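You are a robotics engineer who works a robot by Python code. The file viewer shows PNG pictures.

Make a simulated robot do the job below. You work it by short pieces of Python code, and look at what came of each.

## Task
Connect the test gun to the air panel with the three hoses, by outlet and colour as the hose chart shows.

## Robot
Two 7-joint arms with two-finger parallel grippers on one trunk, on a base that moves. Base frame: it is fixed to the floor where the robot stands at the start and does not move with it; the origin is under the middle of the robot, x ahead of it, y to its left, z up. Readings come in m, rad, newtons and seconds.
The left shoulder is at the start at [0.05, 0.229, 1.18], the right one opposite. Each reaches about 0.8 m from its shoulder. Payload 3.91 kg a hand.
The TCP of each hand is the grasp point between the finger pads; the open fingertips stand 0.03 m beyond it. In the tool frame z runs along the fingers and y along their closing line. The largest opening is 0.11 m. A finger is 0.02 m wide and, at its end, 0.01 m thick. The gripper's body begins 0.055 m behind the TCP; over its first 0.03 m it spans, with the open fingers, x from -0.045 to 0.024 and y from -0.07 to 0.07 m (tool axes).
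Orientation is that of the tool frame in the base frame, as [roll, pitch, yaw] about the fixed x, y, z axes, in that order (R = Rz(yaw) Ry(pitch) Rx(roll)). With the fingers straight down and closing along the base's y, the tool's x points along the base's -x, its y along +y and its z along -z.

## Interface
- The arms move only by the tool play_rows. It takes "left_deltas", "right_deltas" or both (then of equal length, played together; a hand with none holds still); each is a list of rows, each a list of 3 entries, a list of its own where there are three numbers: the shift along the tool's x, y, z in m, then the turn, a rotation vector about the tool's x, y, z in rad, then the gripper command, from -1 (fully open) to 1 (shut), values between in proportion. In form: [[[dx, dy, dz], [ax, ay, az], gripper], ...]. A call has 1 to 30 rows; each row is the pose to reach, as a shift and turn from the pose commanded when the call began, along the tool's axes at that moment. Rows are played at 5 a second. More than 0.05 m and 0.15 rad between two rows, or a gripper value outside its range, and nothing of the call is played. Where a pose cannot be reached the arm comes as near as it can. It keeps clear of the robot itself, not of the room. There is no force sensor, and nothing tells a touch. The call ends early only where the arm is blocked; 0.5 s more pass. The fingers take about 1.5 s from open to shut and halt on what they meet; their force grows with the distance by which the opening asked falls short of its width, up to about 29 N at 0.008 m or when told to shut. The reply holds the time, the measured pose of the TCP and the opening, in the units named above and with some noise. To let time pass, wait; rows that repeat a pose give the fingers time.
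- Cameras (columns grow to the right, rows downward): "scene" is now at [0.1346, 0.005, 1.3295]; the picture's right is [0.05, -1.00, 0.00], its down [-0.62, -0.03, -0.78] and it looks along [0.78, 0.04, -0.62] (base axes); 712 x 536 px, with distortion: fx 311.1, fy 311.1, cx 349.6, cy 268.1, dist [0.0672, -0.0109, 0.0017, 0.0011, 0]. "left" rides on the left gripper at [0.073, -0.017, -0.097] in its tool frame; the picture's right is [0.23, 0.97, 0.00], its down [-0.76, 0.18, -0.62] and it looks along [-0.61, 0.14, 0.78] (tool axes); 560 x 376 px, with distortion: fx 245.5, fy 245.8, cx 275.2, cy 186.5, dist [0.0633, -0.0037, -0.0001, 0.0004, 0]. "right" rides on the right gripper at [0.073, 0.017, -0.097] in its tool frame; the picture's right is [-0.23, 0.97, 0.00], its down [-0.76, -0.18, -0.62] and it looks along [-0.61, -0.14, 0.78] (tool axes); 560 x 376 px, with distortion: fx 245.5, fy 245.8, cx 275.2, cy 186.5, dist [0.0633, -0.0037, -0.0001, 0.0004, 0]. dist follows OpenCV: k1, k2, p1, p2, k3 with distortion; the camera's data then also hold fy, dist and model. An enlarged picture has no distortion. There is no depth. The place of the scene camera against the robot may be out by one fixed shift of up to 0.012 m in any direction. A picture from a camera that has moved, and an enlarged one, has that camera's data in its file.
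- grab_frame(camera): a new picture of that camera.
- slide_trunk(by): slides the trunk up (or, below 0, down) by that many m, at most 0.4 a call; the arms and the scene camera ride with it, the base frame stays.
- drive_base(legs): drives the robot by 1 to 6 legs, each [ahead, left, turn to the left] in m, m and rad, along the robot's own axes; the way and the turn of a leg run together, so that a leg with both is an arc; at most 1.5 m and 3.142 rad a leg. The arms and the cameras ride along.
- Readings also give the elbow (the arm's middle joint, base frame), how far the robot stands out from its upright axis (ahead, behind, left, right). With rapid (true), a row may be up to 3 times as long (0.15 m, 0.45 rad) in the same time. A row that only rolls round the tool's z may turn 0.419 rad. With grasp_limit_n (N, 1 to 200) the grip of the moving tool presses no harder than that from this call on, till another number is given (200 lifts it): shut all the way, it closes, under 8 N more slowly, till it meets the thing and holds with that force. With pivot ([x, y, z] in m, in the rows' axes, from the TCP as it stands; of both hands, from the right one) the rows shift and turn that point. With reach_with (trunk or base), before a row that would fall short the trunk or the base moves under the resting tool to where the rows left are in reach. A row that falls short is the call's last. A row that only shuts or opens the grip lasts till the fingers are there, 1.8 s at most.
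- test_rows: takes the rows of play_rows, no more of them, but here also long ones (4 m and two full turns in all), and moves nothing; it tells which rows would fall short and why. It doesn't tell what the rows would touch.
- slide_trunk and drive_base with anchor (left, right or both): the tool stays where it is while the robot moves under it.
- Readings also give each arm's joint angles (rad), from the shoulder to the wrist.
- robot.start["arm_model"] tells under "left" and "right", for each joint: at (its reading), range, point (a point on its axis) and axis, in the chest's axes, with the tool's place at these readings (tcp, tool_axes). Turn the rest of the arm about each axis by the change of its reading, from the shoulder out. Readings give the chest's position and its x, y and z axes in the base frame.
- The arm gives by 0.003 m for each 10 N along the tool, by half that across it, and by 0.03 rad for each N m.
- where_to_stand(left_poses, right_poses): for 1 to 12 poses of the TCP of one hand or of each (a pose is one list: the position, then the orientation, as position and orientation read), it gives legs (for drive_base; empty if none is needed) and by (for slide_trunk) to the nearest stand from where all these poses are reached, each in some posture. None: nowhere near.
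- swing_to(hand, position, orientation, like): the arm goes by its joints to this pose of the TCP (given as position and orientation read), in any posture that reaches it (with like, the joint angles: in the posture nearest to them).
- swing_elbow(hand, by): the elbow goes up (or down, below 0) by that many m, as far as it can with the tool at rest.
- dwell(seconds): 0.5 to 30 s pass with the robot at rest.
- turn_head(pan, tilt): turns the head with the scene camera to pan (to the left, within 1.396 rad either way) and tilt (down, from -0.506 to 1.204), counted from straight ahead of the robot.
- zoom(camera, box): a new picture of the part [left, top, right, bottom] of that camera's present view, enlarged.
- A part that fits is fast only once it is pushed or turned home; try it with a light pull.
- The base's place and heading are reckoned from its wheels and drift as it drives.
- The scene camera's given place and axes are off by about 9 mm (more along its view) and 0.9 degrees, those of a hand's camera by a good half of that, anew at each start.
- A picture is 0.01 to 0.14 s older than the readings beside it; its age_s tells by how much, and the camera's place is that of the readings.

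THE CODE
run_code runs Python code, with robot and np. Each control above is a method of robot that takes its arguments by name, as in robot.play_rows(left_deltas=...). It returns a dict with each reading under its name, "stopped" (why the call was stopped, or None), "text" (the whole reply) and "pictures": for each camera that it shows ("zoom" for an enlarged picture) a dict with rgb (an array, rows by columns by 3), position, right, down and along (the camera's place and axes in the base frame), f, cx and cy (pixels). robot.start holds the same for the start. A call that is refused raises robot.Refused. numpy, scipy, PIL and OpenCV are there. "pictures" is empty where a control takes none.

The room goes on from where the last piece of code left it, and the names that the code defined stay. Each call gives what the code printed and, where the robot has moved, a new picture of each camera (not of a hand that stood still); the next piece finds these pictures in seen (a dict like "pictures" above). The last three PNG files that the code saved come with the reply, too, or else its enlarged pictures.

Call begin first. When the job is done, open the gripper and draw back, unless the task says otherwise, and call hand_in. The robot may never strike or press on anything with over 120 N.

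Request:
begin()

```text
The code runs in /workdir/runs/start0.
clock: 0.0
left_position: [0.3127, 0.1606, 1.2365]
left_orientation: [-3.138, 0.0, -3.139]
left_gripper_width: 0.1101
left_joint angles: [2.023, 0.744, -1.213, 1.983, -0.948, 1.995, -1.696]
left_elbow: [0.2649, 0.4259, 1.2893]
right_position: [0.3808, -0.1707, 1.182]
right_orientation: [-3.142, -0.001, 3.141]
right_gripper_width: 0.11
right_joint angles: [1.78, 0.731, -1.176, 1.904, -1.22, 2.011, -1.857]
right_elbow: [0.2833, -0.4221, 1.2396]
trunk travel left (down, up): [-0.4, 0.103]
robot x, y, heading: [-0.0011, 0.0005, -0.004]
stands out: [0.425, 0.295, 0.492, 0.49]
chest position: [0.0008, -0.0004, 1.1806]
chest axes: [[1.0, 0.0, 0.0], [0.0, 1.0, 0.0], [0.0, 0.0, 1.0]]
head pan, tilt: [0.047, 0.672]
at 0 s; pictures: scene, right, left
```

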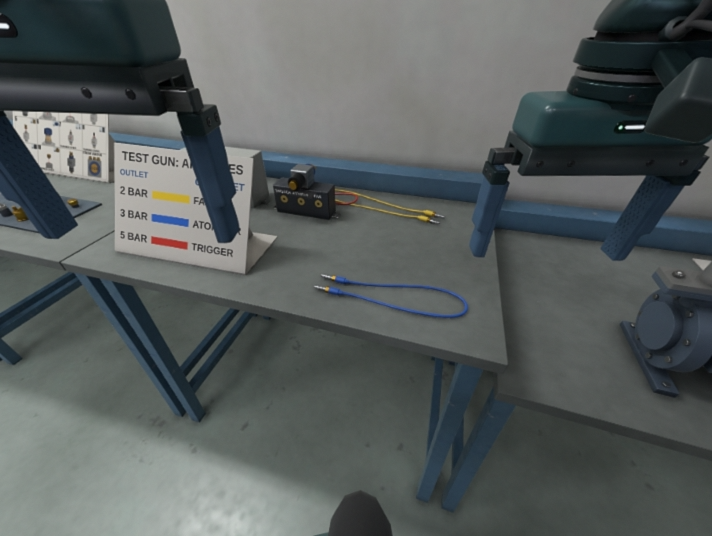

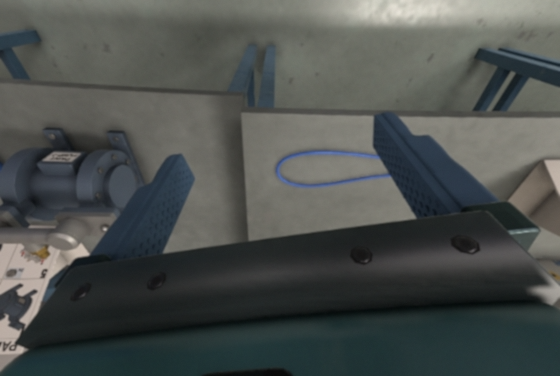

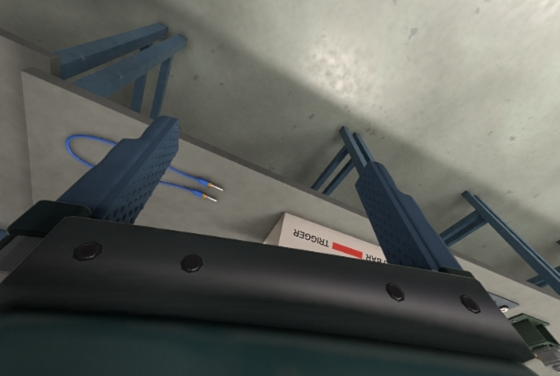

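```python
print(robot.start.keys())
for k,v in robot.start.items():
    if k not in ('pictures','text'): print(k, v)
for c,p in robot.start['pictures'].items():
    print(c,{k:(v if k!='rgb' else v.shape) for k,v in p.items()})
r=robot.zoom(camera='scene',box=[100,120,290,280])
r=robot.zoom(camera='scene',box=[240,140,460,250])
r=robot.zoom(camera='scene',box=[300,240,490,340])
```

```text
dict_keys(['stopped', 'text', 'clock', 'left_position', 'left_orientation', 'left_gripper_width', 'left_joint angles', 'left_elbow', 'right_position', 'right_orientation', 'right_gripper_width', 'right_joint angles', 'right_elbow', 'trunk travel left (down, up)', 'robot x, y, heading', 'stands out', 'chest position', 'chest axes', 'head pan, tilt', 'pictures', 'arm_model'])
stopped None
clock 0.0
left_position [0.3127, 0.1606, 1.2365]
left_orientation [-3.138, 0.0, -3.139]
left_gripper_width 0.1101
left_joint angles [2.023, 0.744, -1.213, 1.983, -0.948, 1.995, -1.696]
left_elbow [0.2649, 0.4259, 1.2893]
right_position [0.3808, -0.1707, 1.182]
right_orientation [-3.142, -0.001, 3.141]
right_gripper_width 0.11
right_joint angles [1.78, 0.731, -1.176, 1.904, -1.22, 2.011, -1.857]
right_elbow [0.2833, -0.4221, 1.2396]
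trunk travel left (down, up) [-0.4, 0.103]
robot x, y, heading [-0.0011, 0.0005, -0.004]
stands out [0.425, 0.295, 0.492, 0.49]
chest position [0.0008, -0.0004, 1.1806]
chest axes [[1.0, 0.0, 0.0], [0.0, 1.0, 0.0], [0.0, 0.0, 1.0]]
head pan, tilt [0.047, 0.672]
arm_model {'left': {'at': [2.02249, 0.74299, -1.21213, 1.98322, -0.94702, 1.99578, -1.69681], 'range': [[-1.15192, 2.96706], [-0.40143, 2.56563], [-2.56563, 2.56563], [0.03491, 2.51327], [-2.86234, 2.86234], [-2.00713, 2.00713], [-3.00197, 3.00197]], 'point': [[0.05, 0.1646, 0.0], [0.05, 0.229, 0.0], [0.1116, 0.2919, 0.0299], [0.2637, 0.4249, 0.1115], [0.2904, 0.3451, 0.1619], [0.3141, 0.1609, 0.2463], [0.3141, 0.1608, 0.1913]], 'axis': [[0.0, -1.0, 0.0], [-0.4365, 0.0, 0.8997], [-0.6626, -0.6765, -0.3214], [0.6223, -0.2585, -0.7388], [-0.1162, 0.9029, -0.4137], [0.9918, 0.1277, 0.0002], [-0.0004, 0.0016, 1.0]], 'slides': [False, False, False, False, False, False, False], 'tcp': [0.3142, 0.1606, 0.0563], 'tool_axes': [[-1.0, -0.002, -0.0004], [-0.002, 1.0, -0.0016], [0.0004, -0.0016, -1.0]]}, 'right': {'at': [1.77989, 0.73077, -1.1767, 1.90415, -1.22033, 2.00992, -1.85755], 'range': [[-1.15192, 2.96706], [-0.40143, 2.56563], [-2.56563, 2.56563], [0.03491, 2.51327], [-2.86234, 2.86234], [-2.00713, 2.00713], [-3.00197, 3.00197]], 'point': [[0.05, -0.1646, 0.0], [0.05, -0.229, 0.0], [0.1177, -0.2911, 0.0144], [0.2863, -0.4222, 0.058], [0.3281, -0.3469, 0.105], [0.3803, -0.1698, 0.1918], [0.3803, -0.1698, 0.1368]], 'axis': [[0.0, -1.0, 0.0], [0.2075, 0.0, -0.9782], [0.7285, -0.6674, 0.1545], [-0.4423, -0.2859, 0.8501], [0.256, 0.8681, 0.4252], [-0.9591, 0.2829, 0.0], [0.0, 0.0001, -1.0]], 'slides': [False, False, False, False, False, False, False], 'tcp': [0.3803, -0.1698, 0.0018], 'tool_axes': [[-1.0, 0.0, 0.0], [0.0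, 1.0, 0.0001], [0.0, 0.0001, -1.0]]}}
scene {'position': array([0.1346, 0.005 , 1.3295]), 'right': array([ 0.0479, -0.9989,  0.    ]), 'down': array([-0.6214, -0.0298, -0.783 ]), 'along': array([ 0.7821,  0.0375, -0.6221]), 'f': 311.1, 'cx': 349.6, 'cy': 268.1, 'fy': 311.1, 'dist': array([ 0.0672, -0.0109,  0.0017,  0.0011,  0.    ]), 'model': 'radial', 'age_s': 0.129, 'rgb': (536, 712, 3)}
right {'position': array([ 0.309 , -0.1513,  1.2774]), 'right': array([2.273e-01, 9.738e-01, 6.000e-04]), 'down': array([ 0.7613, -0.178 ,  0.6235]), 'along': array([ 0.6072, -0.1413, -0.7818]), 'f': 245.5, 'cx': 275.2, 'cy': 186.5, 'fy': 245.8, 'dist': array([ 0.0633, -0.0037, -0.0001,  0.0004,  0.    ]), 'model': 'radial', 'age_s': 0.117, 'rgb': (376, 560, 3)}
left {'position': array([0.2419, 0.143 , 1.3337]), 'right': array([-0.2287,  0.9735, -0.0018]), 'down': array([0.7611, 0.1799, 0.6231]), 'along': array([ 0.6069,  0.1412, -0.7821]), 'f': 245.5, 'cx': 275.2, 'cy': 186.5, 'fy': 245.8, 'dist': array([ 0.0633, -0.0037, -0.0001,  0.0004,  0.    ]), 'model': 'radial', 'age_s': 0.106, 'rgb': (376, 560, 3)}
at 0 s; pictures: 002_zoom.png, 003_zoom.png, 004_zoom.png
```

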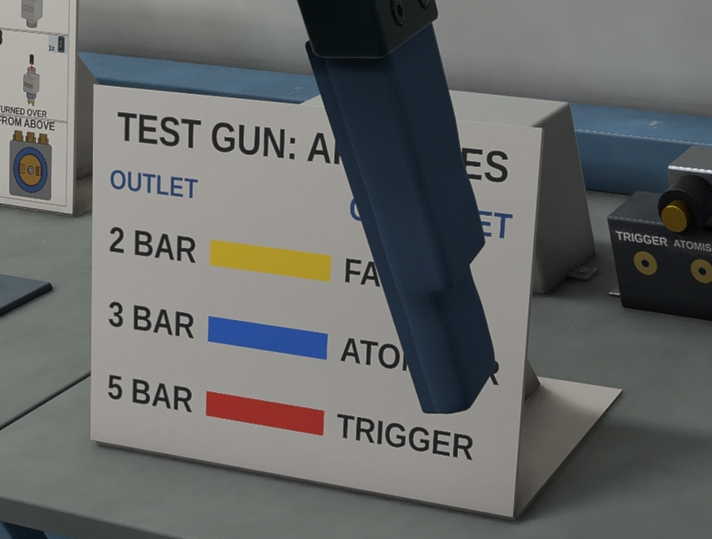

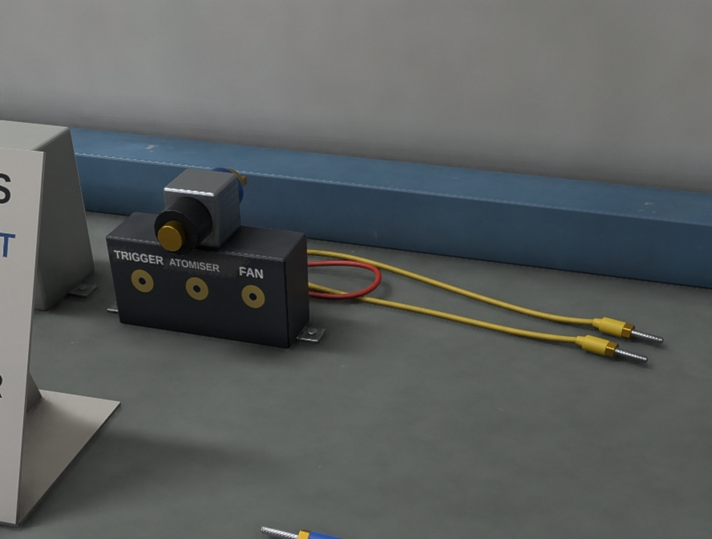

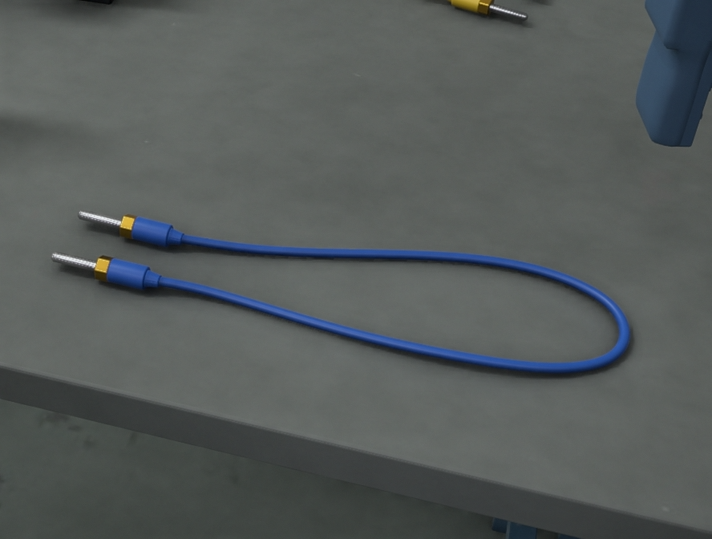

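```python
import cv2, time
from scipy.spatial.transform import Rotation as Rot
from PIL import Image, ImageDraw
np.set_printoptions(precision=4, suppress=True, linewidth=160)
def Kof(p): return np.array([[p['f'],0,p['cx']],[0,p.get('fy',p['f']),p['cy']],[0,0,1.]])
def Rc(p): return np.array([p['right'],p['down'],p['along']],float).T
def dist_of(p): 
    d=p.get('dist',None)
    return np.zeros(5) if d is None else np.array(d,float)
def ray(p,uv):
    x=cv2.undistortPointsIter(np.array([[uv]],float),Kof(p),dist_of(p),None,None,(3,50,1e-9))[0,0]
    d=Rc(p)@np.array([x[0],x[1],1.]); return np.array(p['position'],float), d/np.linalg.norm(d)
def proj(p,X):
    X=np.atleast_2d(np.array(X,float)); Xc=(X-np.array(p['position']))@Rc(p)
    uv,_=cv2.projectPoints(Xc,np.zeros(3),np.zeros(3),Kof(p),dist_of(p)); return uv[:,0].squeeze()
def onz(p,uv,z):
    o,d=ray(p,uv); return o+d*(z-o[2])/d[2]
def onplane(p,uv,P,n):
    o,d=ray(p,uv); return o+d*np.dot(np.array(P)-o,n)/np.dot(d,n)
def tri(obs):
    A=np.zeros((3,3));b=np.zeros(3);rs=[ray(p,uv) for p,uv in obs]
    for o,d in rs:
        M=np.eye(3)-np.outer(d,d);A+=M;b+=M@o
    X=np.linalg.solve(A,b)
    return X,np.array([np.linalg.norm(np.cross(X-o,d)) for o,d in rs])
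S=robot.start['pictures']
print(tri([(S['scene'],(314,287)),(S['left'],(224,190))]))
print(tri([(S['scene'],(321,276)),(S['left'],(217,200))]))
print(tri([(S['scene'],(507,364)),(S['left'],(22,69)),(S['right'],(242,112))]))
print(tri([(S['scene'],(468,306)),(S['left'],(66,141)),(S['right'],(277,172))]))
print(r['pictures']['zoom'].keys())
print({k:v for k,v in r['pictures']['zoom'].items() if k!='rgb'})
print(r['text'])
```

```text
(array([0.6404, 0.1077, 0.8709]), array([0.0002, 0.0002]))
(array([0.6686, 0.0951, 0.8796]), array([0., 0.]))
(array([ 0.4539, -0.2387,  0.8791]), array([0.0048, 0.0034, 0.0032]))
(array([ 0.5817, -0.2088,  0.8816]), array([0.0048, 0.0047, 0.0023]))
dict_keys(['position', 'right', 'down', 'along', 'f', 'cx', 'cy', 'age_s', 'rgb'])
{'position': array([0.1346, 0.005 , 1.3295]), 'right': array([ 0.0479, -0.9989,  0.    ]), 'down': array([-0.6214, -0.0298, -0.783 ]), 'along': array([ 0.7821,  0.0375, -0.6221]), 'f': 1178.3, 'cx': 187.5, 'cy': 187.2, 'age_s': 0.129}
3.79 times; it has an f, cx and cy of its own
at 0 s; pictures: none, as the robot has not moved
```

```python
s=S['scene']
for n,uv in dict(edgeL=(62,263),edgeR=(507,364),backR=(497,229),chartL=(115,252),chartR=(245,273),chartBack=(277,236),gunL=(277,211),gunR=(329,218),gunBR=(336,213),panelR=(254,207),panelBR=(269,202),y1=(444,216),y2=(440,223),b1=(321,276),b2=(314,287),bend=(468,306)).items():
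    print(n,onz(s,uv,0.875))
```

```text
edgeL [0.6947 0.6943 0.875 ]
edgeR [ 0.4626 -0.2414  0.875 ]
backR [ 0.8979 -0.3626  0.875 ]
chartL [0.7427 0.6062 0.875 ]
chartR [0.6767 0.2707 0.875 ]
chartBack [0.8354 0.2341 0.875 ]
gunL [0.9741 0.266  0.875 ]
gunR [0.9397 0.1043 0.875 ]
gunBR [0.971  0.0862 0.875 ]
panelR [0.9954 0.3422 0.875 ]
panelBR [1.0316 0.3048 0.875 ]
y1 [ 0.9662 -0.2335  0.875 ]
y2 [ 0.9249 -0.2149  0.875 ]
b1 [0.674 0.096 0.875]
b2 [0.6362 0.1067 0.875 ]
bend [ 0.595  -0.2119  0.875 ]
at 0 s; pictures: none, as the robot has not moved
```

```python
def save(p,name,scale=1):
    im=Image.fromarray(np.array(p['rgb'] if isinstance(p,dict) else p,np.uint8))
    if scale!=1: im=im.resize((int(im.width*scale),int(im.height*scale)),Image.LANCZOS)
    im.save(name)
r=robot.slide_trunk(by=0.1)
print(r['text'])
r=robot.turn_head(pan=0,tilt=1.2)
p=robot.grab_frame(camera='scene')['pictures']['scene']; save(p,'a.png')
r=robot.turn_head(pan=0.2,tilt=0.6)
print(r['text'])
```

```text
clock: 1.8
left_position: [0.3149, 0.1607, 1.3351]
left_orientation: [-3.138, 0.0, -3.139]
left_gripper_width: 0.1101
left_joint angles: [2.021, 0.745, -1.215, 1.986, -0.949, 1.993, -1.696]
left_elbow: [0.2638, 0.4252, 1.3918]
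right_position: [0.3803, -0.1704, 1.2819]
right_orientation: [-3.142, -0.001, 3.141]
right_gripper_width: 0.11
right_joint angles: [1.775, 0.731, -1.175, 1.906, -1.223, 2.011, -1.857]
right_elbow: [0.2879, -0.4203, 1.3375]
trunk travel left (down, up): [-0.5, 0.003]
robot x, y, heading: [-0.0011, 0.0005, -0.004]
stands out: [0.426, 0.295, 0.492, 0.491]
chest position: [-0.0002, -0.0002, 1.2799]
chest axes: [[1.0, 0.0, -0.0003], [0.0, 1.0, 0.0], [0.0003, 0.0, 1.0]]
head pan, tilt: [0.047, 0.672]
clock: 4.5
left_position: [0.3137, 0.1616, 1.3359]
left_orientation: [-3.138, 0.0, -3.139]
left_gripper_width: 0.1101
left_joint angles: [2.021, 0.744, -1.213, 1.986, -0.948, 1.993, -1.696]
left_elbow: [0.2638, 0.4252, 1.3918]
right_position: [0.3821, -0.1701, 1.2811]
right_orientation: [-3.142, -0.001, 3.141]
right_gripper_width: 0.11
right_joint angles: [1.775, 0.731, -1.173, 1.906, -1.223, 2.011, -1.857]
right_elbow: [0.2868, -0.423, 1.3376]
trunk travel left (down, up): [-0.5, 0.003]
robot x, y, heading: [-0.0011, 0.0005, -0.004]
stands out: [0.425, 0.295, 0.492, 0.49]
chest position: [-0.0005, -0.0002, 1.2799]
chest axes: [[1.0, 0.0, 0.0], [0.0, 1.0, 0.0], [0.0, 0.0, 1.0]]
head pan, tilt: [0.201, 0.599]
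at 5 s; pictures: scene, right, left, a.png
```

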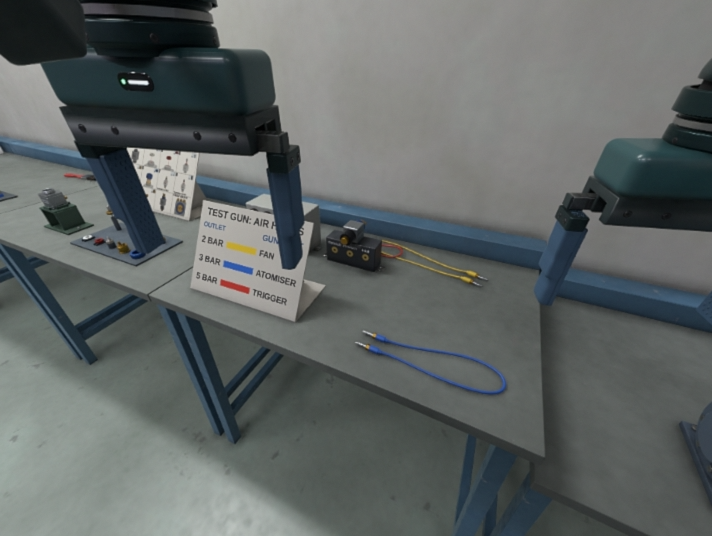

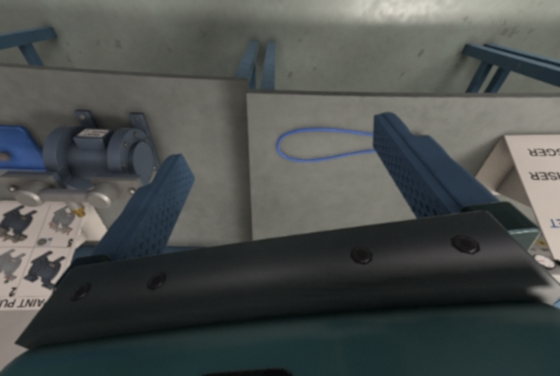

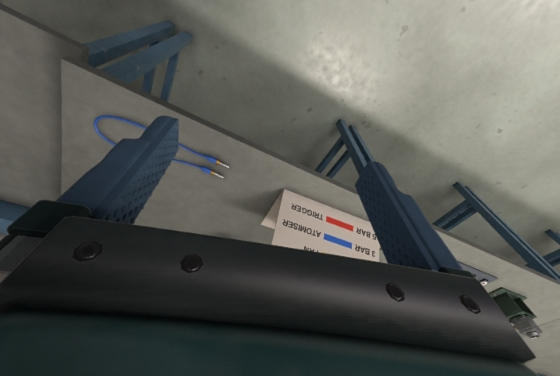

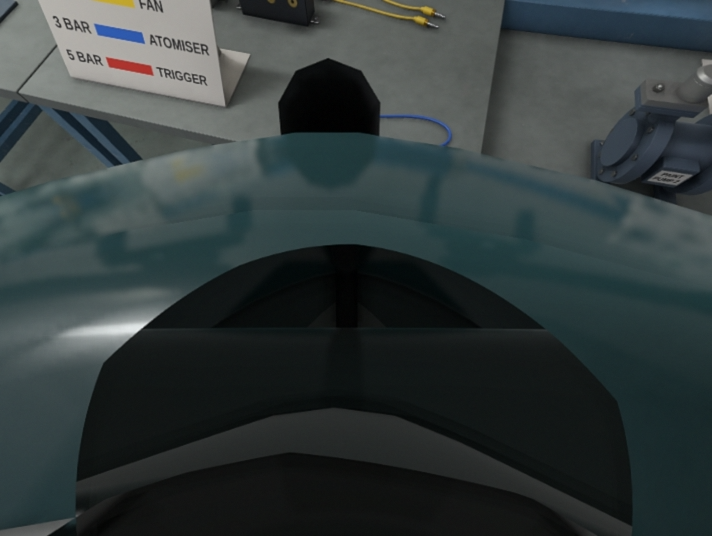

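```python
s2=seen['scene']
print(tri([(S['scene'],(114,142)),(s2,(203,200))]))
print(tri([(S['scene'],(115,252)),(s2,(191,287))]))
print(tri([(S['scene'],(245,273)),(s2,(296,321))]))
print(tri([(S['scene'],(262,151)),(s2,(319,205))]))
r=robot.zoom(camera='scene',box=[180,170,420,330])
```

```text
(array([0.906 , 0.6126, 1.0835]), array([0.0009, 0.0009]))
(array([0.8134, 0.6739, 0.8232]), array([0.0016, 0.0016]))
(array([0.698 , 0.2805, 0.8575]), array([0.0006, 0.0006]))
(array([1.1384, 0.3345, 0.9973]), array([0.0015, 0.0015]))
at 5 s; pictures: 010_zoom.png
```

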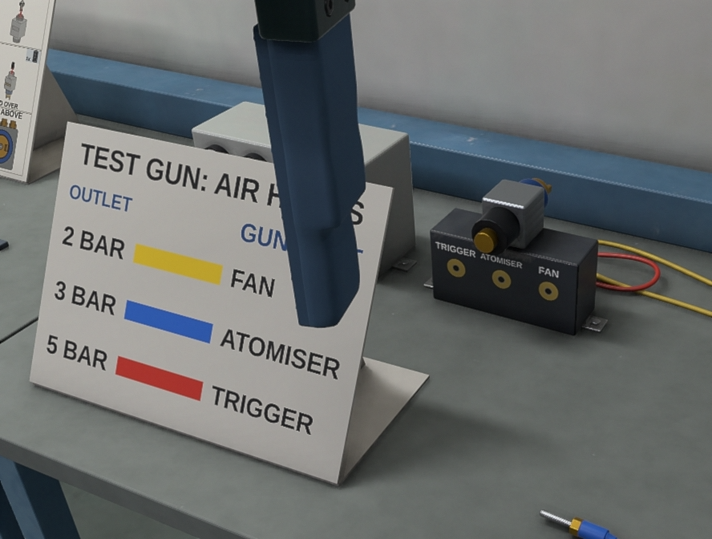

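```python
r=robot.drive_base(legs=[[0,0,-0.239],[0.13,0.22,0]])
print(r['text'])
r=robot.turn_head(pan=0.25,tilt=0.7)
```

```text
clock: 8.1
left_position: [0.5169, 0.2648, 1.3355]
left_orientation: [-3.14, -0.002, 2.901]
left_gripper_width: 0.1101
left_joint angles: [2.021, 0.744, -1.213, 1.986, -0.948, 1.993, -1.696]
left_elbow: [0.5351, 0.5373, 1.3941]
right_position: [0.5016, -0.0713, 1.2818]
right_orientation: [3.141, 0.001, 2.899]
right_gripper_width: 0.11
right_joint angles: [1.777, 0.731, -1.173, 1.904, -1.223, 2.011, -1.857]
right_elbow: [0.3532, -0.2931, 1.3371]
trunk travel left (down, up): [-0.501, 0.002]
robot x, y, heading: [0.1755, 0.1849, -0.245]
stands out: [0.425, 0.295, 0.491, 0.491]
chest position: [0.1741, 0.1845, 1.2805]
chest axes: [[0.9709, -0.2395, 0.0003], [0.2395, 0.9709, 0.0008], [-0.0005, -0.0007, 1.0]]
head pan, tilt: [0.201, 0.599]
at 9 s; pictures: scene, right, left
```

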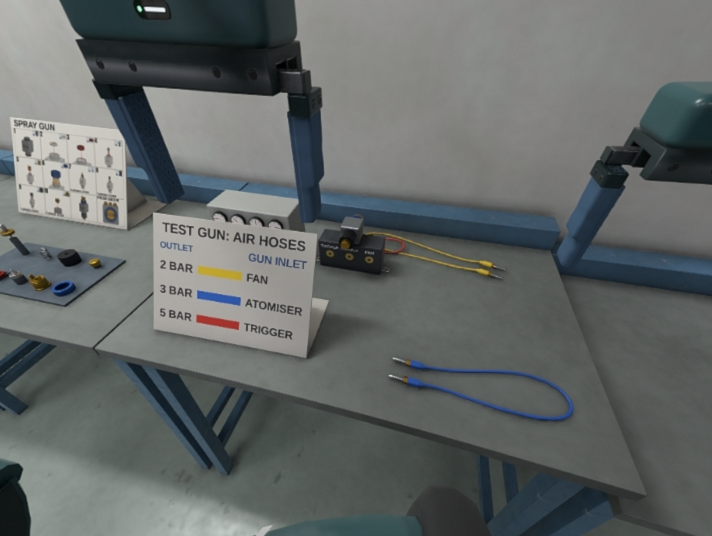

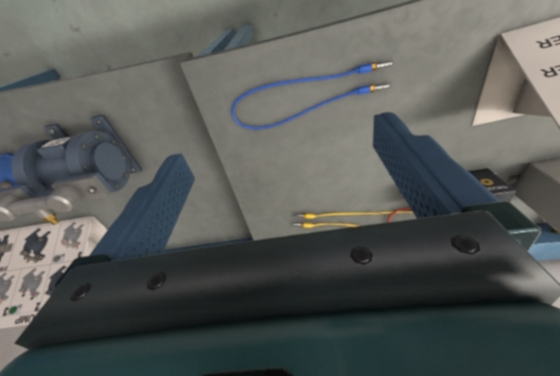

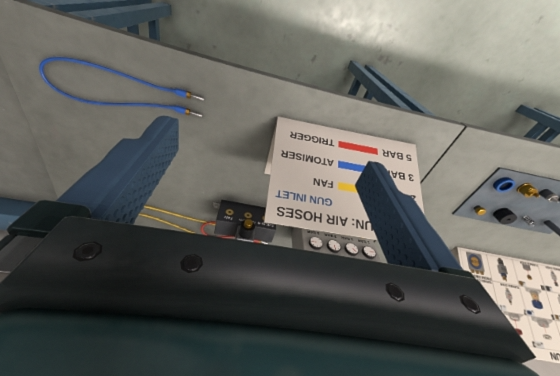

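```python
TH=-0.243
RW=Rot.from_euler('z',TH).as_matrix()   # W -> base
def toW(p):
    q=dict(p)
    for k in ('position','right','down','along'): q[k]=RW.T@np.array(p[k],float)
    return q
st={}
def upd(r):
    for k,v in r.items():
        if k not in('pictures','text'): st[k]=v
    return r
def pose(h):
    return RW.T@np.array(st[h+'_position']), RW.T@Rot.from_euler('xyz',st[h+'_orientation']).as_matrix()
upd(r)
def grab(c): return toW(robot.grab_frame(camera=c)['pictures'][c])
def zoom(c,box): return toW(robot.zoom(camera=c,box=[int(b) for b in box])['pictures']['zoom'])
def sw(c): return toW(seen[c])
s3,l3,r3=sw('scene'),sw('left'),sw('right')
SW={c:toW(S[c]) for c in S}
print(pose('left'),pose('right'),RW.T@np.array(st['chest position']))
print('chartTL',tri([(s3,(153,213)),(l3,(414,229)),(SW['scene'],(114,142))]))
print('chartTR',tri([(s3,(318,233)),(l3,(265,224))]))
print('chartBR',tri([(s3,(307,357)),(l3,(278,117)),(SW['scene'],(245,273))]))
print('chartBL',tri([(s3,(153,329)),(l3,(416,144)),(SW['scene'],(115,252))]))
print('g1',tri([(s3,(276,225)),(l3,(317,243))]))
print('g4',tri([(s3,(220,216)),(l3,(370,252))]))
print('fan',tri([(s3,(369,260)),(l3,(229,213)),(SW['scene'],(318,203))]))
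print('b1',tri([(s3,(393,359)),(l3,(201,114)),(r3,(389,86))]))
print('b2',tri([(s3,(389,376)),(l3,(204,99)),(r3,(392,64))]))
print('y1',tri([(s3,(505,269)),(r3,(292,225))]))
print('y2',tri([(s3,(503,278)),(r3,(295,215))]))
print('corner',tri([(s3,(646,496)),(r3,(181,61))]))
```

```text
(array([0.4393, 0.3827, 1.3369]), array([[-1.    , -0.0024, -0.002 ],
       [-0.0024,  1.    , -0.0016],
       [ 0.002 , -0.0016, -1.    ]])) (array([0.506 , 0.0525, 1.2813]), array([[-1.    , -0.0004,  0.001 ],
       [-0.0004,  1.    ,  0.0006],
       [-0.001 ,  0.0006, -1.    ]])) [0.1251 0.2225 1.2806]
chartTL (array([0.6475, 0.7015, 1.1261]), array([0.0151, 0.0084, 0.0074]))
chartTR (array([0.7275, 0.4305, 1.0942]), array([0.0004, 0.0004]))
chartBR (array([0.5944, 0.4256, 0.8747]), array([0.0027, 0.0007, 0.002 ]))
chartBL (array([0.5913, 0.7906, 0.8607]), array([0.0028, 0.0011, 0.0019]))
g1 (array([0.8871, 0.6098, 0.9855]), array([0.0017, 0.0017]))
g4 (array([0.8722, 0.7594, 0.9988]), array([0.0017, 0.0017]))
fan (array([0.8824, 0.3543, 0.9242]), array([0.0015, 0.0049, 0.0034]))
b1 (array([0.6279, 0.251 , 0.8827]), array([0.0035, 0.0021, 0.0019]))
b2 (array([0.5919, 0.2546, 0.8787]), array([0.0025, 0.0008, 0.0019]))
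y1 (array([ 0.9911, -0.0022,  0.8702]), array([0.0066, 0.0066]))
y2 (array([0.9303, 0.0155, 0.8886]), array([0.0046, 0.0046]))
corner (array([ 0.4977, -0.1104,  0.8968]), array([0.0037, 0.0037]))
at 9 s; pictures: none, as the robot has not moved
```

```python
cmd={}; grip={'left':-1.,'right':-1.}
def resync(h=None):
    for k in ([h] if h else ['left','right']): cmd[k]=pose(k)
resync()
def Rdown(yaw=0,pitch=0,roll=0):
    # fingers down; yaw about z (deg); pitch>0: fingers lean forward (+x); roll about x
    R0=np.diag([-1.,1.,-1.])
    return Rot.from_euler('z',yaw,degrees=True).as_matrix()@Rot.from_euler('y',-pitch,degrees=True).as_matrix()@Rot.from_euler('x',roll,degrees=True).as_matrix()@R0
def mkrows(h,wps,step=0.03,astep=0.12):
    p0,R0=cmd[h]; rows=[]; pp,Rp=p0,R0; poses=[]
    for w in wps:
        p=np.array(w[0],float) if w[0] is not None else pp
        R=w[1] if len(w)>1 and w[1] is not None else Rp
        g=w[2] if len(w)>2 and w[2] is not None else grip[h]
        rv=Rot.from_matrix(Rp.T@R).as_rotvec()
        n=max(1,int(np.ceil(max(np.linalg.norm(p-pp)/step,np.linalg.norm(rv)/astep)-1e-9)))
        for i in range(1,n+1):
            poses.append((pp+(p-pp)*i/n,Rp@Rot.from_rotvec(rv*i/n).as_matrix(),g))
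        pp,Rp=p,R
    return poses
def torows(h,poses):
    p0,R0=cmd[h]
    return [[(R0.T@(p-p0)).tolist(),Rot.from_matrix(R0.T@R).as_rotvec().tolist(),float(g)] for p,R,g in poses]
def path(h,wps,step=0.03,astep=0.12,verbose=True,**kw):
    poses=mkrows(h,wps,step,astep)
    while poses:
        ch,poses=poses[:30],poses[30:]
        r=upd(robot.play_rows(**{h+'_deltas':torows(h,ch)},**kw))
        cmd[h]=(ch[-1][0],ch[-1][1]); grip[h]=ch[-1][2]
        p,R=pose(h); e=p-cmd[h][0]; ea=np.linalg.norm(Rot.from_matrix(R.T@cmd[h][1]).as_rotvec())
        if r['stopped'] or np.linalg.norm(e)>0.01 or ea>0.06:
            print('!! STOP',r['stopped'],'err',e,ea); print(r['text']); resync(h); return r
    if verbose: print(h,'at',p,'err',e,'aerr %.3f'%ea,'w',st[h+'_gripper_width'],'t',st['clock'])
    return r
def go(h,p=None,R=None,g=None,**kw): return path(h,[(p,R,g)],**kw)
def rel(h,d,**kw): return go(h,cmd[h][0]+np.array(d,float),**kw)
def test(h,wps):
    poses=mkrows(h,wps,0.1,0.3)
    r=robot.test_rows(**{h+'_deltas':torows(h,poses[:30])}); print(r['text']); return r
test('left',[([0.72,0.55,1.25],Rdown(0,0))])
go('left',[0.72,0.55,1.25],Rdown(0,0))
print(st['stands out'])
```

```text
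every row is in reach
left at [0.7193 0.55   1.2506] err [-0.0007  0.      0.0006] aerr 0.003 w 0.1101 t 12.1
[0.639, 0.295, 0.44, 0.49]
at 12 s; pictures: scene, left
```

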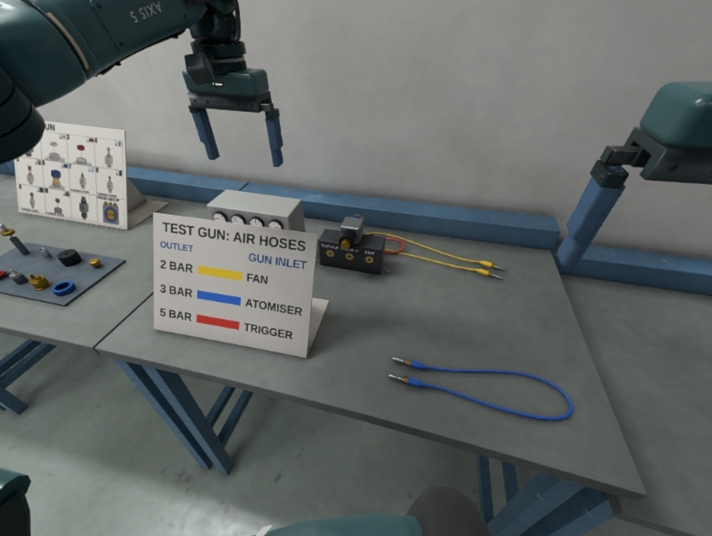

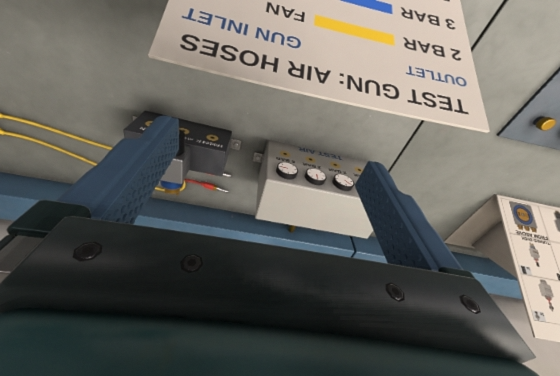

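```python
def rot180(p,name): Image.fromarray(np.array(p['rgb'],np.uint8)[::-1,::-1]).save(name)
l4=grab('left')
z4=zoom('left',[240,120,400,230]); 
z4b=zoom('left',[110,100,270,210])
go('left',[0.76,0.66,1.22],Rdown(0,0))
l5=grab('left')
z5=zoom('left',[180,110,340,220])
```

```text
!! STOP None err [-0.0304 -0.0797  0.0234] 0.00428157163812761
clock: 13.0
left_position: [0.8478, 0.3877, 1.2434]
left_orientation: [-3.139, 0.0, 2.902]
left_gripper_width: 0.1101
left_joint angles: [1.813, 0.552, -1.506, 0.675, -1.588, 1.85, -3.011]
left_elbow: [0.5734, 0.4712, 1.3511]
left hand out of reach, approached as far as the arm can: row 2 (row 2: joint 7 at its end (1 is at the shoulder); short by 0.016 m and 0.0 rad)
right_position: [0.5035, -0.0709, 1.2812]
right_orientation: [3.141, 0.001, 2.901]
right_gripper_width: 0.11
right_joint angles: [1.772, 0.733, -1.175, 1.909, -1.225, 2.007, -1.857]
right_elbow: [0.3508, -0.2934, 1.337]
left joints allow a turn about the tool's z of: [0.0, -5.934]
trunk travel left (down, up): [-0.501, 0.002]
robot x, y, heading: [0.1758, 0.1852, -0.244]
stands out: [0.65, 0.295, 0.432, 0.491]
chest position: [0.175, 0.1858, 1.2834]
chest axes: [[0.9709, -0.2394, 0.0002], [0.2394, 0.9709, 0.0001], [-0.0002, -0.0001, 1.0]]
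head pan, tilt: [0.248, 0.698]
at 13 s; pictures: scene, left, 018_zoom.png, 019_zoom.png, 022_zoom.png
```

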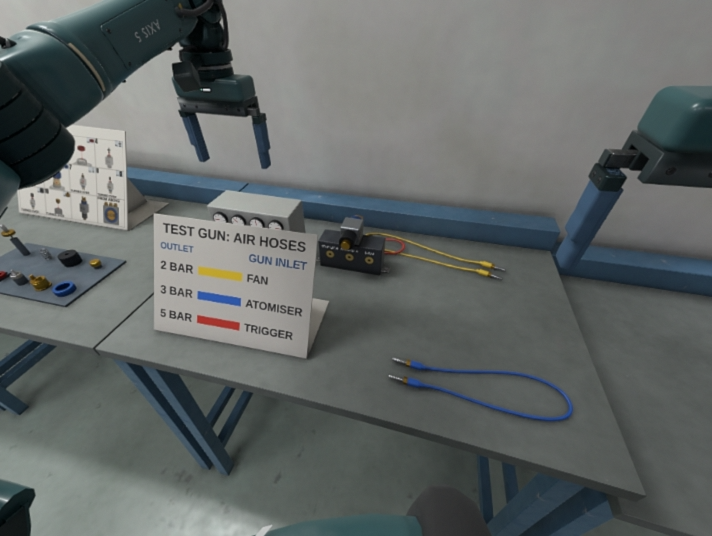

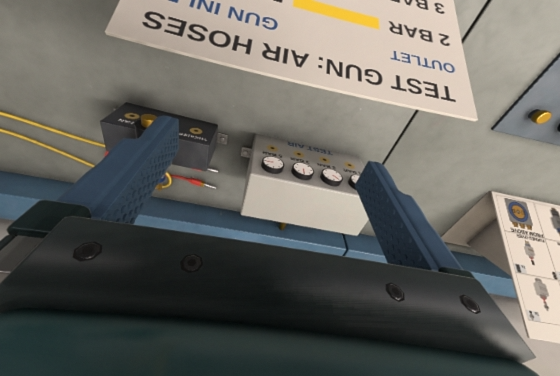

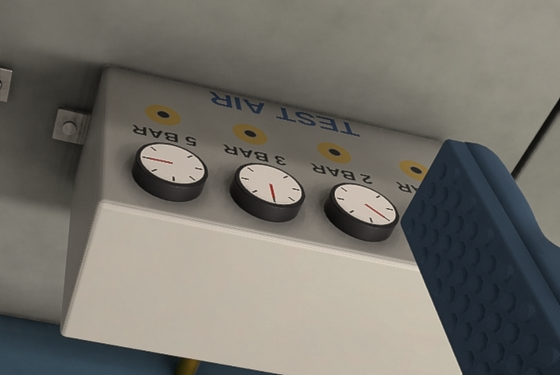

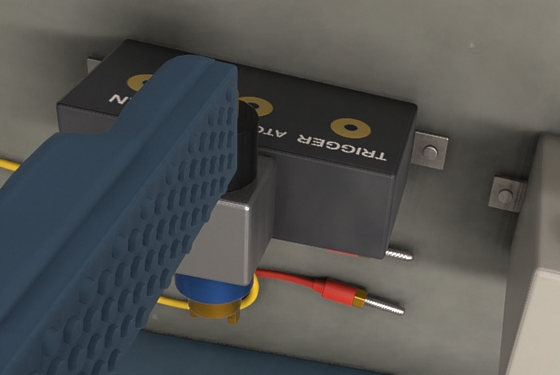

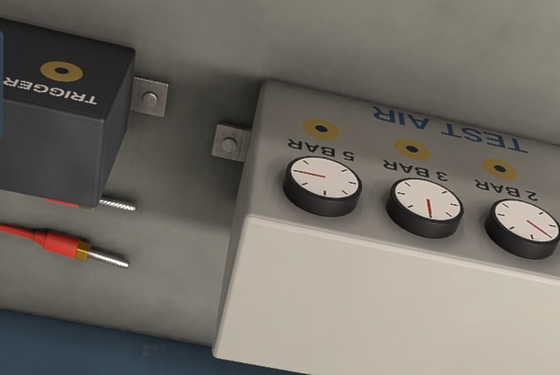

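```python
AM=robot.start['arm_model']
def fk(h,q,full=False):
    m=AM[h]; R=np.eye(3); t=np.zeros(3); pts=[];axs=[]
    for i in range(7):
        a=np.array(m['axis'][i]);a=a/np.linalg.norm(a); c=np.array(m['point'][i])
        pts.append(R@c+t); axs.append(R@a)
        Ri=Rot.from_rotvec(a*(q[i]-m['at'][i])).as_matrix()
        t=R@(c-Ri@c)+t; R=R@Ri
    p=R@np.array(m['tcp'])+t; Rt=R@np.array(m['tool_axes']).T
    return (p,Rt,np.array(pts),np.array(axs)) if full else (p,Rt)
def chest(): return RW.T@np.array(st['chest position']), RW.T@np.array(st['chest axes']).T
for h in('left','right'):
    c,Rch=chest(); p,R=fk(h,st[h+'_joint angles']); print(c+Rch@p,pose(h)[0]); print(Rch@R-pose(h)[1])
    p,R,pts,axs=fk(h,np.zeros(7),True); print(p,R,pts,axs,sep='\n')
print('chartTR',tri([(s3,(318,233)),(l3,(265,224)),(l4,(148,56)),(l5,(105,33))]))
print('chartTL',tri([(s3,(153,213)),(l4,(490,132)),(l5,(479,120))]))
```

```text
[0.7296 0.5806 1.2434] [0.7296 0.5803 1.2434]
[[ 0.     -0.0006  0.0014]
 [-0.0006 -0.     -0.0003]
 [-0.0014 -0.0004  0.    ]]
[ 0.05    0.2291 -0.8   ]
[[-1.      0.0001 -0.0001]
 [ 0.0001  1.     -0.    ]
 [ 0.0001 -0.     -1.    ]]
[[ 0.05    0.1646  0.    ]
 [ 0.05    0.229   0.    ]
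 [ 0.05    0.229  -0.093 ]
 [ 0.07    0.229  -0.31  ]
 [ 0.0499  0.229  -0.406 ]
 [ 0.0499  0.229  -0.61  ]
 [ 0.0499  0.229  -0.665 ]]
[[ 0.     -1.      0.    ]
 [ 1.      0.      0.    ]
 [ 0.     -0.      1.    ]
 [-0.     -1.     -0.    ]
 [-0.      0.      1.    ]
 [-0.0001 -1.      0.    ]
 [ 0.0001  0.      1.    ]]
[0.5057 0.0531 1.2827] [0.5058 0.0523 1.2812]
[[ 0.      0.0015 -0.0013]
 [ 0.0015 -0.      0.0008]
 [ 0.0013  0.0008  0.    ]]
[ 0.0499 -0.229  -0.8001]
[[-1.     -0.0001 -0.0001]
 [-0.0001  1.     -0.    ]
 [ 0.0001 -0.     -1.    ]]
[[ 0.05   -0.1646  0.    ]
 [ 0.05   -0.229   0.    ]
 [ 0.05   -0.229  -0.093 ]
 [ 0.07   -0.229  -0.31  ]
 [ 0.05   -0.229  -0.4061]
 [ 0.0499 -0.229  -0.6101]
 [ 0.0499 -0.229  -0.6651]]
[[ 0.     -1.      0.    ]
 [-1.      0.      0.0001]
 [-0.0001  0.0001 -1.    ]
 [ 0.     -1.      0.    ]
 [-0.0001 -0.     -1.    ]
 [ 0.     -1.     -0.    ]
 [-0.0001 -0.     -1.    ]]
chartTR (array([0.7228, 0.4309, 1.096 ]), array([0.0018, 0.0024, 0.0018, 0.0022]))
chartTL (array([0.717 , 0.7897, 1.0911]), array([0.0026, 0.0013, 0.0016]))
at 13 s; pictures: none, as the robot has not moved
```

```python
def eul(R): return Rot.from_matrix(RW@R).as_euler('xyz').tolist()
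def swing(h,p,R,like=None):
    kw={} if like is None else {'like':[float(x) for x in like]}
    r=upd(robot.swing_to(hand=h,position=(RW@np.array(p,float)).tolist(),orientation=eul(R),**kw))
    cmd[h]=(np.array(p,float),R)
    print(h,'swung',pose(h)[0],st[h+'_joint angles'],r['stopped']); 
    if np.linalg.norm(pose(h)[0]-p)>0.005: resync(h); print(r['text'])
    return r
go('left',[0.55,0.55,1.33],Rdown(0,30))
q=np.array(st['left_joint angles']); print(q)
ql=q.copy(); ql[4]+=np.pi; ql[5]*=-1; ql[6]+=np.pi; print(ql)
try: swing('left',[0.55,0.55,1.33],Rdown(0,30),ql)
except robot.Refused as e: print('refused',e)
```

```text
left at [0.5501 0.5489 1.3278] err [ 0.0001 -0.0011 -0.0022] aerr 0.012 w 0.1101 t 15.0
[ 1.951  1.237 -1.264  2.011 -1.553  1.742 -2.375]
[ 1.951   1.237  -1.264   2.011   1.5886 -1.742   0.7666]
left swung [0.5513 0.5498 1.3302] [1.913, 1.222, -1.199, 1.983, 1.595, -1.775, 0.749] None
at 21 s; pictures: scene, left
```

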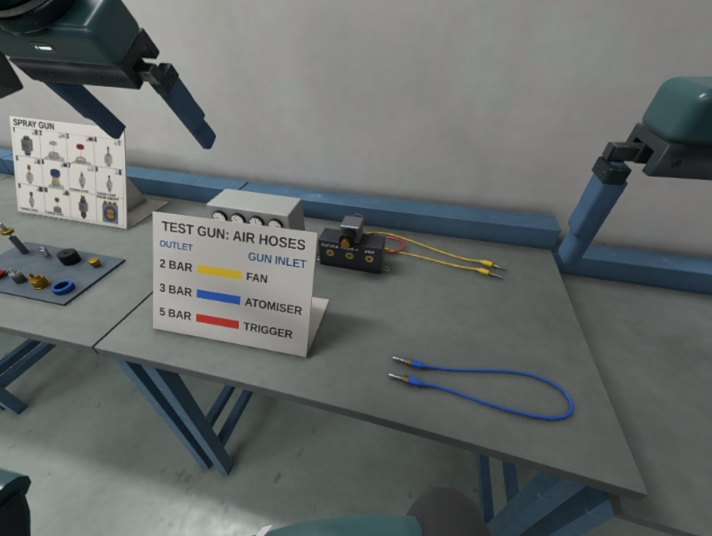

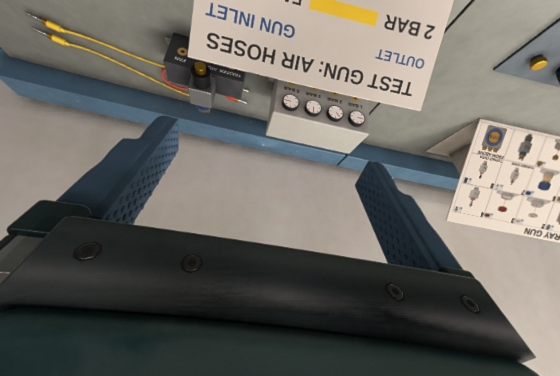

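```python
test('right',[([0.55,0.05,1.28],Rdown(80,10)),([0.55,0.05,1.28],Rdown(160,15))])
test('right',[([0.55,0.05,1.28],Rdown(-80,10)),([0.55,0.05,1.28],Rdown(-160,15))])
```

```text
right hand would fall short: row 4, 5, 6, 7, 8, 9, 10 (row 4: joint 6, 7 at its end (1 is at the shoulder); short by 0.003 m and 0.052 rad; another posture of the arm reaches the last pose; with reach_with the robot looks for a place from which the rows are in reach)
every row is in reach
at 21 s; pictures: scene
```

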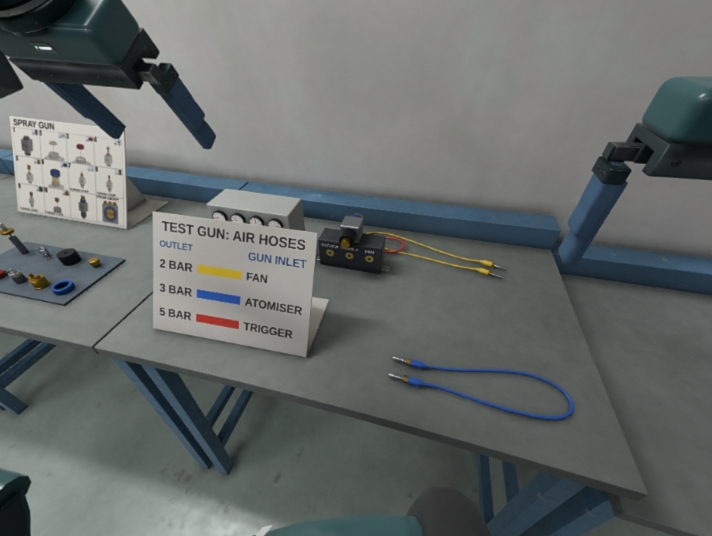

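```python
path('right',[([0.55,0.0,1.28],Rdown(-80,10)),([0.5,-0.12,1.25],Rdown(-160,15))])
print(st['right_joint angles'])
rb=grab('right'); rot180(rb,'a.png')
```

```text
right at [ 0.4997 -0.1184  1.2502] err [-0.0003  0.0016  0.0002] aerr 0.004 w 0.11 t 26.2
[2.41, 1.049, -2.145, 1.789, -1.075, 1.915, 0.311]
at 26 s; pictures: scene, right, a.png
```

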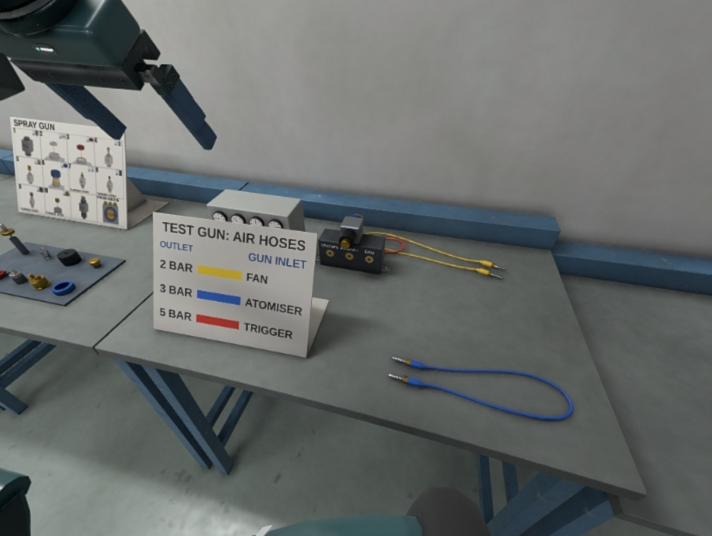

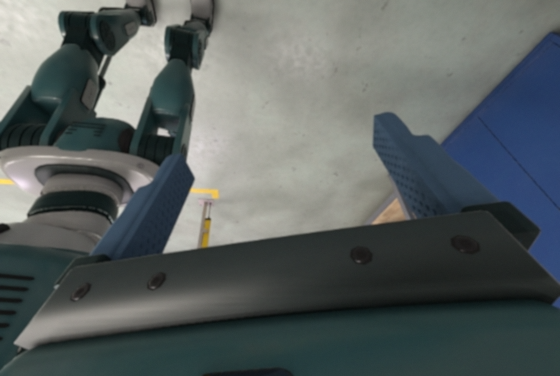

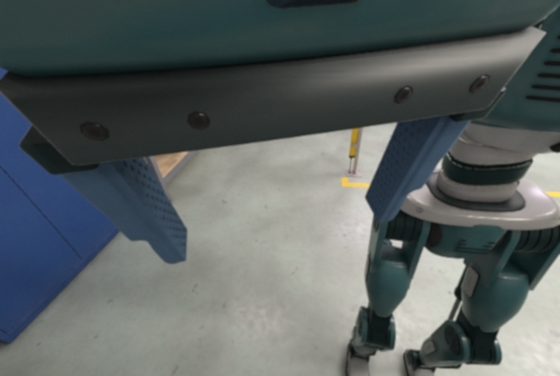

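```python
path('right',[([0.55,0.0,1.28],Rdown(-80,10)),([0.55,-0.08,1.33],Rdown(0,30))])
q=np.array(st['right_joint angles']); print(q)
ql=q.copy(); ql[4]+=np.pi; ql[5]*=-1; ql[6]+=np.pi; print(ql)
try: swing('right',[0.55,-0.08,1.33],Rdown(0,30),ql)
except robot.Refused as e: print('refused',e)
print(st['stands out'])
```

```text
right at [ 0.5502 -0.0805  1.3296] err [ 0.0002 -0.0005 -0.0004] aerr 0.005 w 0.11 t 31.4
[ 2.328  1.189 -1.695  2.014 -1.452  1.616 -2.321]
[ 2.328   1.189  -1.695   2.014   1.6896 -1.616   0.8206]
right swung [ 0.5496 -0.0792  1.3298] [2.264, 1.185, -1.611, 2.011, 1.677, -1.648, 0.826] None
[0.45, 0.295, 0.581, 0.572]
at 37 s; pictures: scene, right
```

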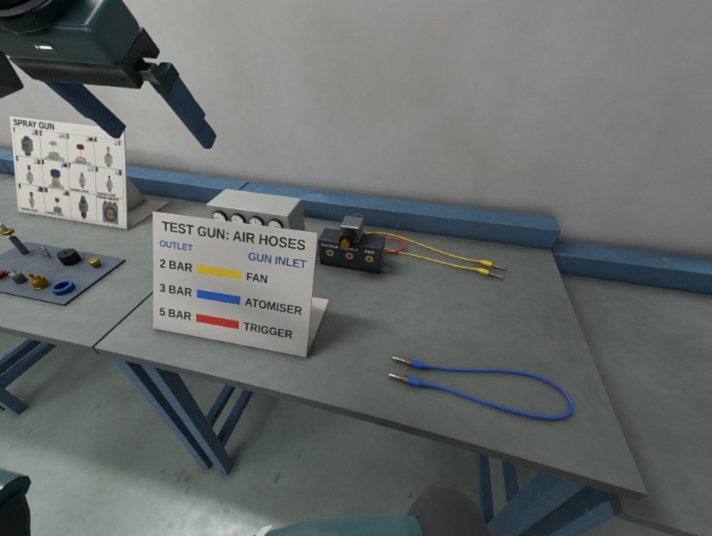

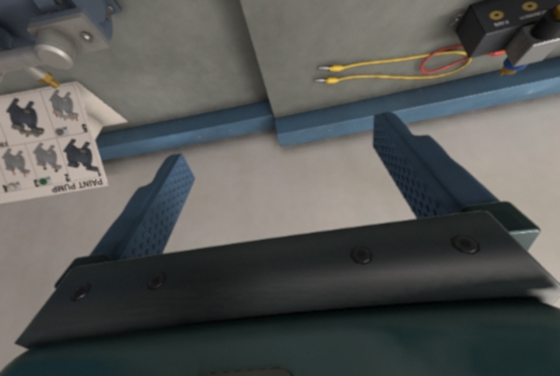

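```python
r=upd(robot.drive_base(legs=[[0.0,0.15,0],[0.17,0,0]])); resync()
print(r['text']); print(chest())
r=upd(robot.turn_head(pan=0.1,tilt=0.7))
```

```text
clock: 40.8
left_position: [0.8636, 0.5036, 1.3303]
left_orientation: [-3.139, 0.527, 2.895]
left_gripper_width: 0.1101
left_joint angles: [1.913, 1.222, -1.199, 1.983, 1.595, -1.775, 0.749]
left_elbow: [0.655, 0.7485, 1.325]
right_position: [0.7107, -0.1087, 1.3299]
right_orientation: [-3.14, 0.524, 2.901]
right_gripper_width: 0.11
right_joint angles: [2.264, 1.187, -1.611, 2.011, 1.677, -1.648, 0.822]
right_elbow: [0.3983, -0.2452, 1.3648]
trunk travel left (down, up): [-0.498, 0.005]
robot x, y, heading: [0.3738, 0.29, -0.245]
stands out: [0.45, 0.295, 0.581, 0.572]
chest position: [0.3732, 0.2888, 1.2772]
chest axes: [[0.9704, -0.2414, -0.0006], [0.2414, 0.9704, 0.0], [0.0006, -0.0002, 1.0]]
head pan, tilt: [0.248, 0.698]
(array([0.2927, 0.3701, 1.2772]), array([[ 1.    ,  0.0008,  0.0006],
       [-0.0008,  1.    , -0.    ],
       [-0.0006,  0.    ,  1.    ]]))
at 42 s; pictures: scene, right, left
```

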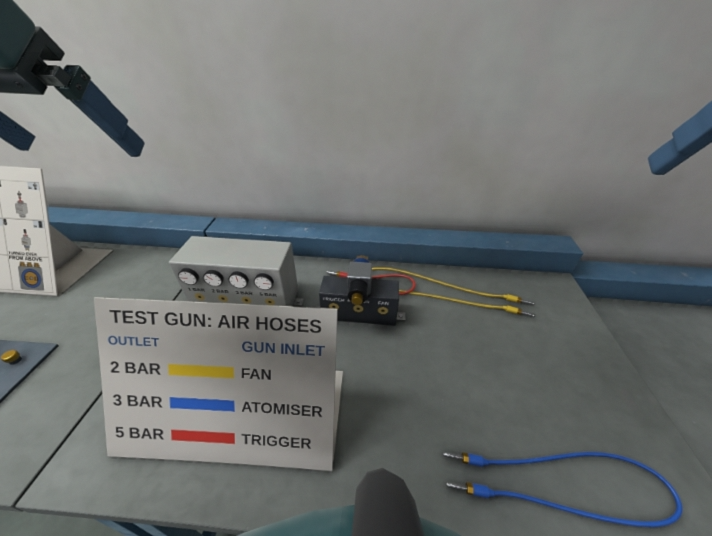

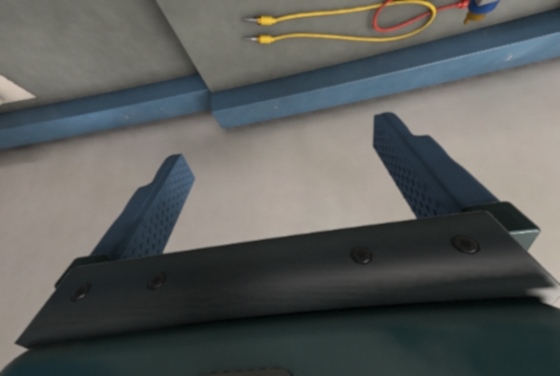

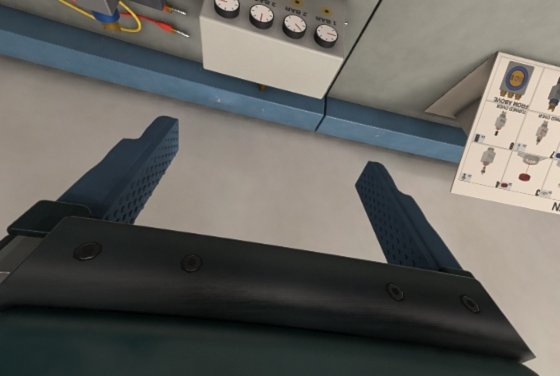

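```python
s6=grab('scene')
zs6a=zoom('scene',[160,225,310,335]); save(zs6a,'a.png')
zs6b=zoom('scene',[305,240,435,338]); save(zs6b,'b.png')
test('right',[([0.85,0.25,1.15],Rdown(0,0))])
go('right',[0.85,0.25,1.15],Rdown(0,0))
r6=grab('right')
print(st['right_joint angles'], RW.T@np.array(st['right_elbow']))
```

```text
every row is in reach
right at [0.8523 0.2512 1.1507] err [0.0023 0.0012 0.0007] aerr 0.005 w 0.11 t 44.6
[1.799, 0.368, -1.758, 1.201, 1.806, -1.553, 0.813] [0.6325 0.0484 1.3414]
at 45 s; pictures: scene, right, a.png, b.png
```

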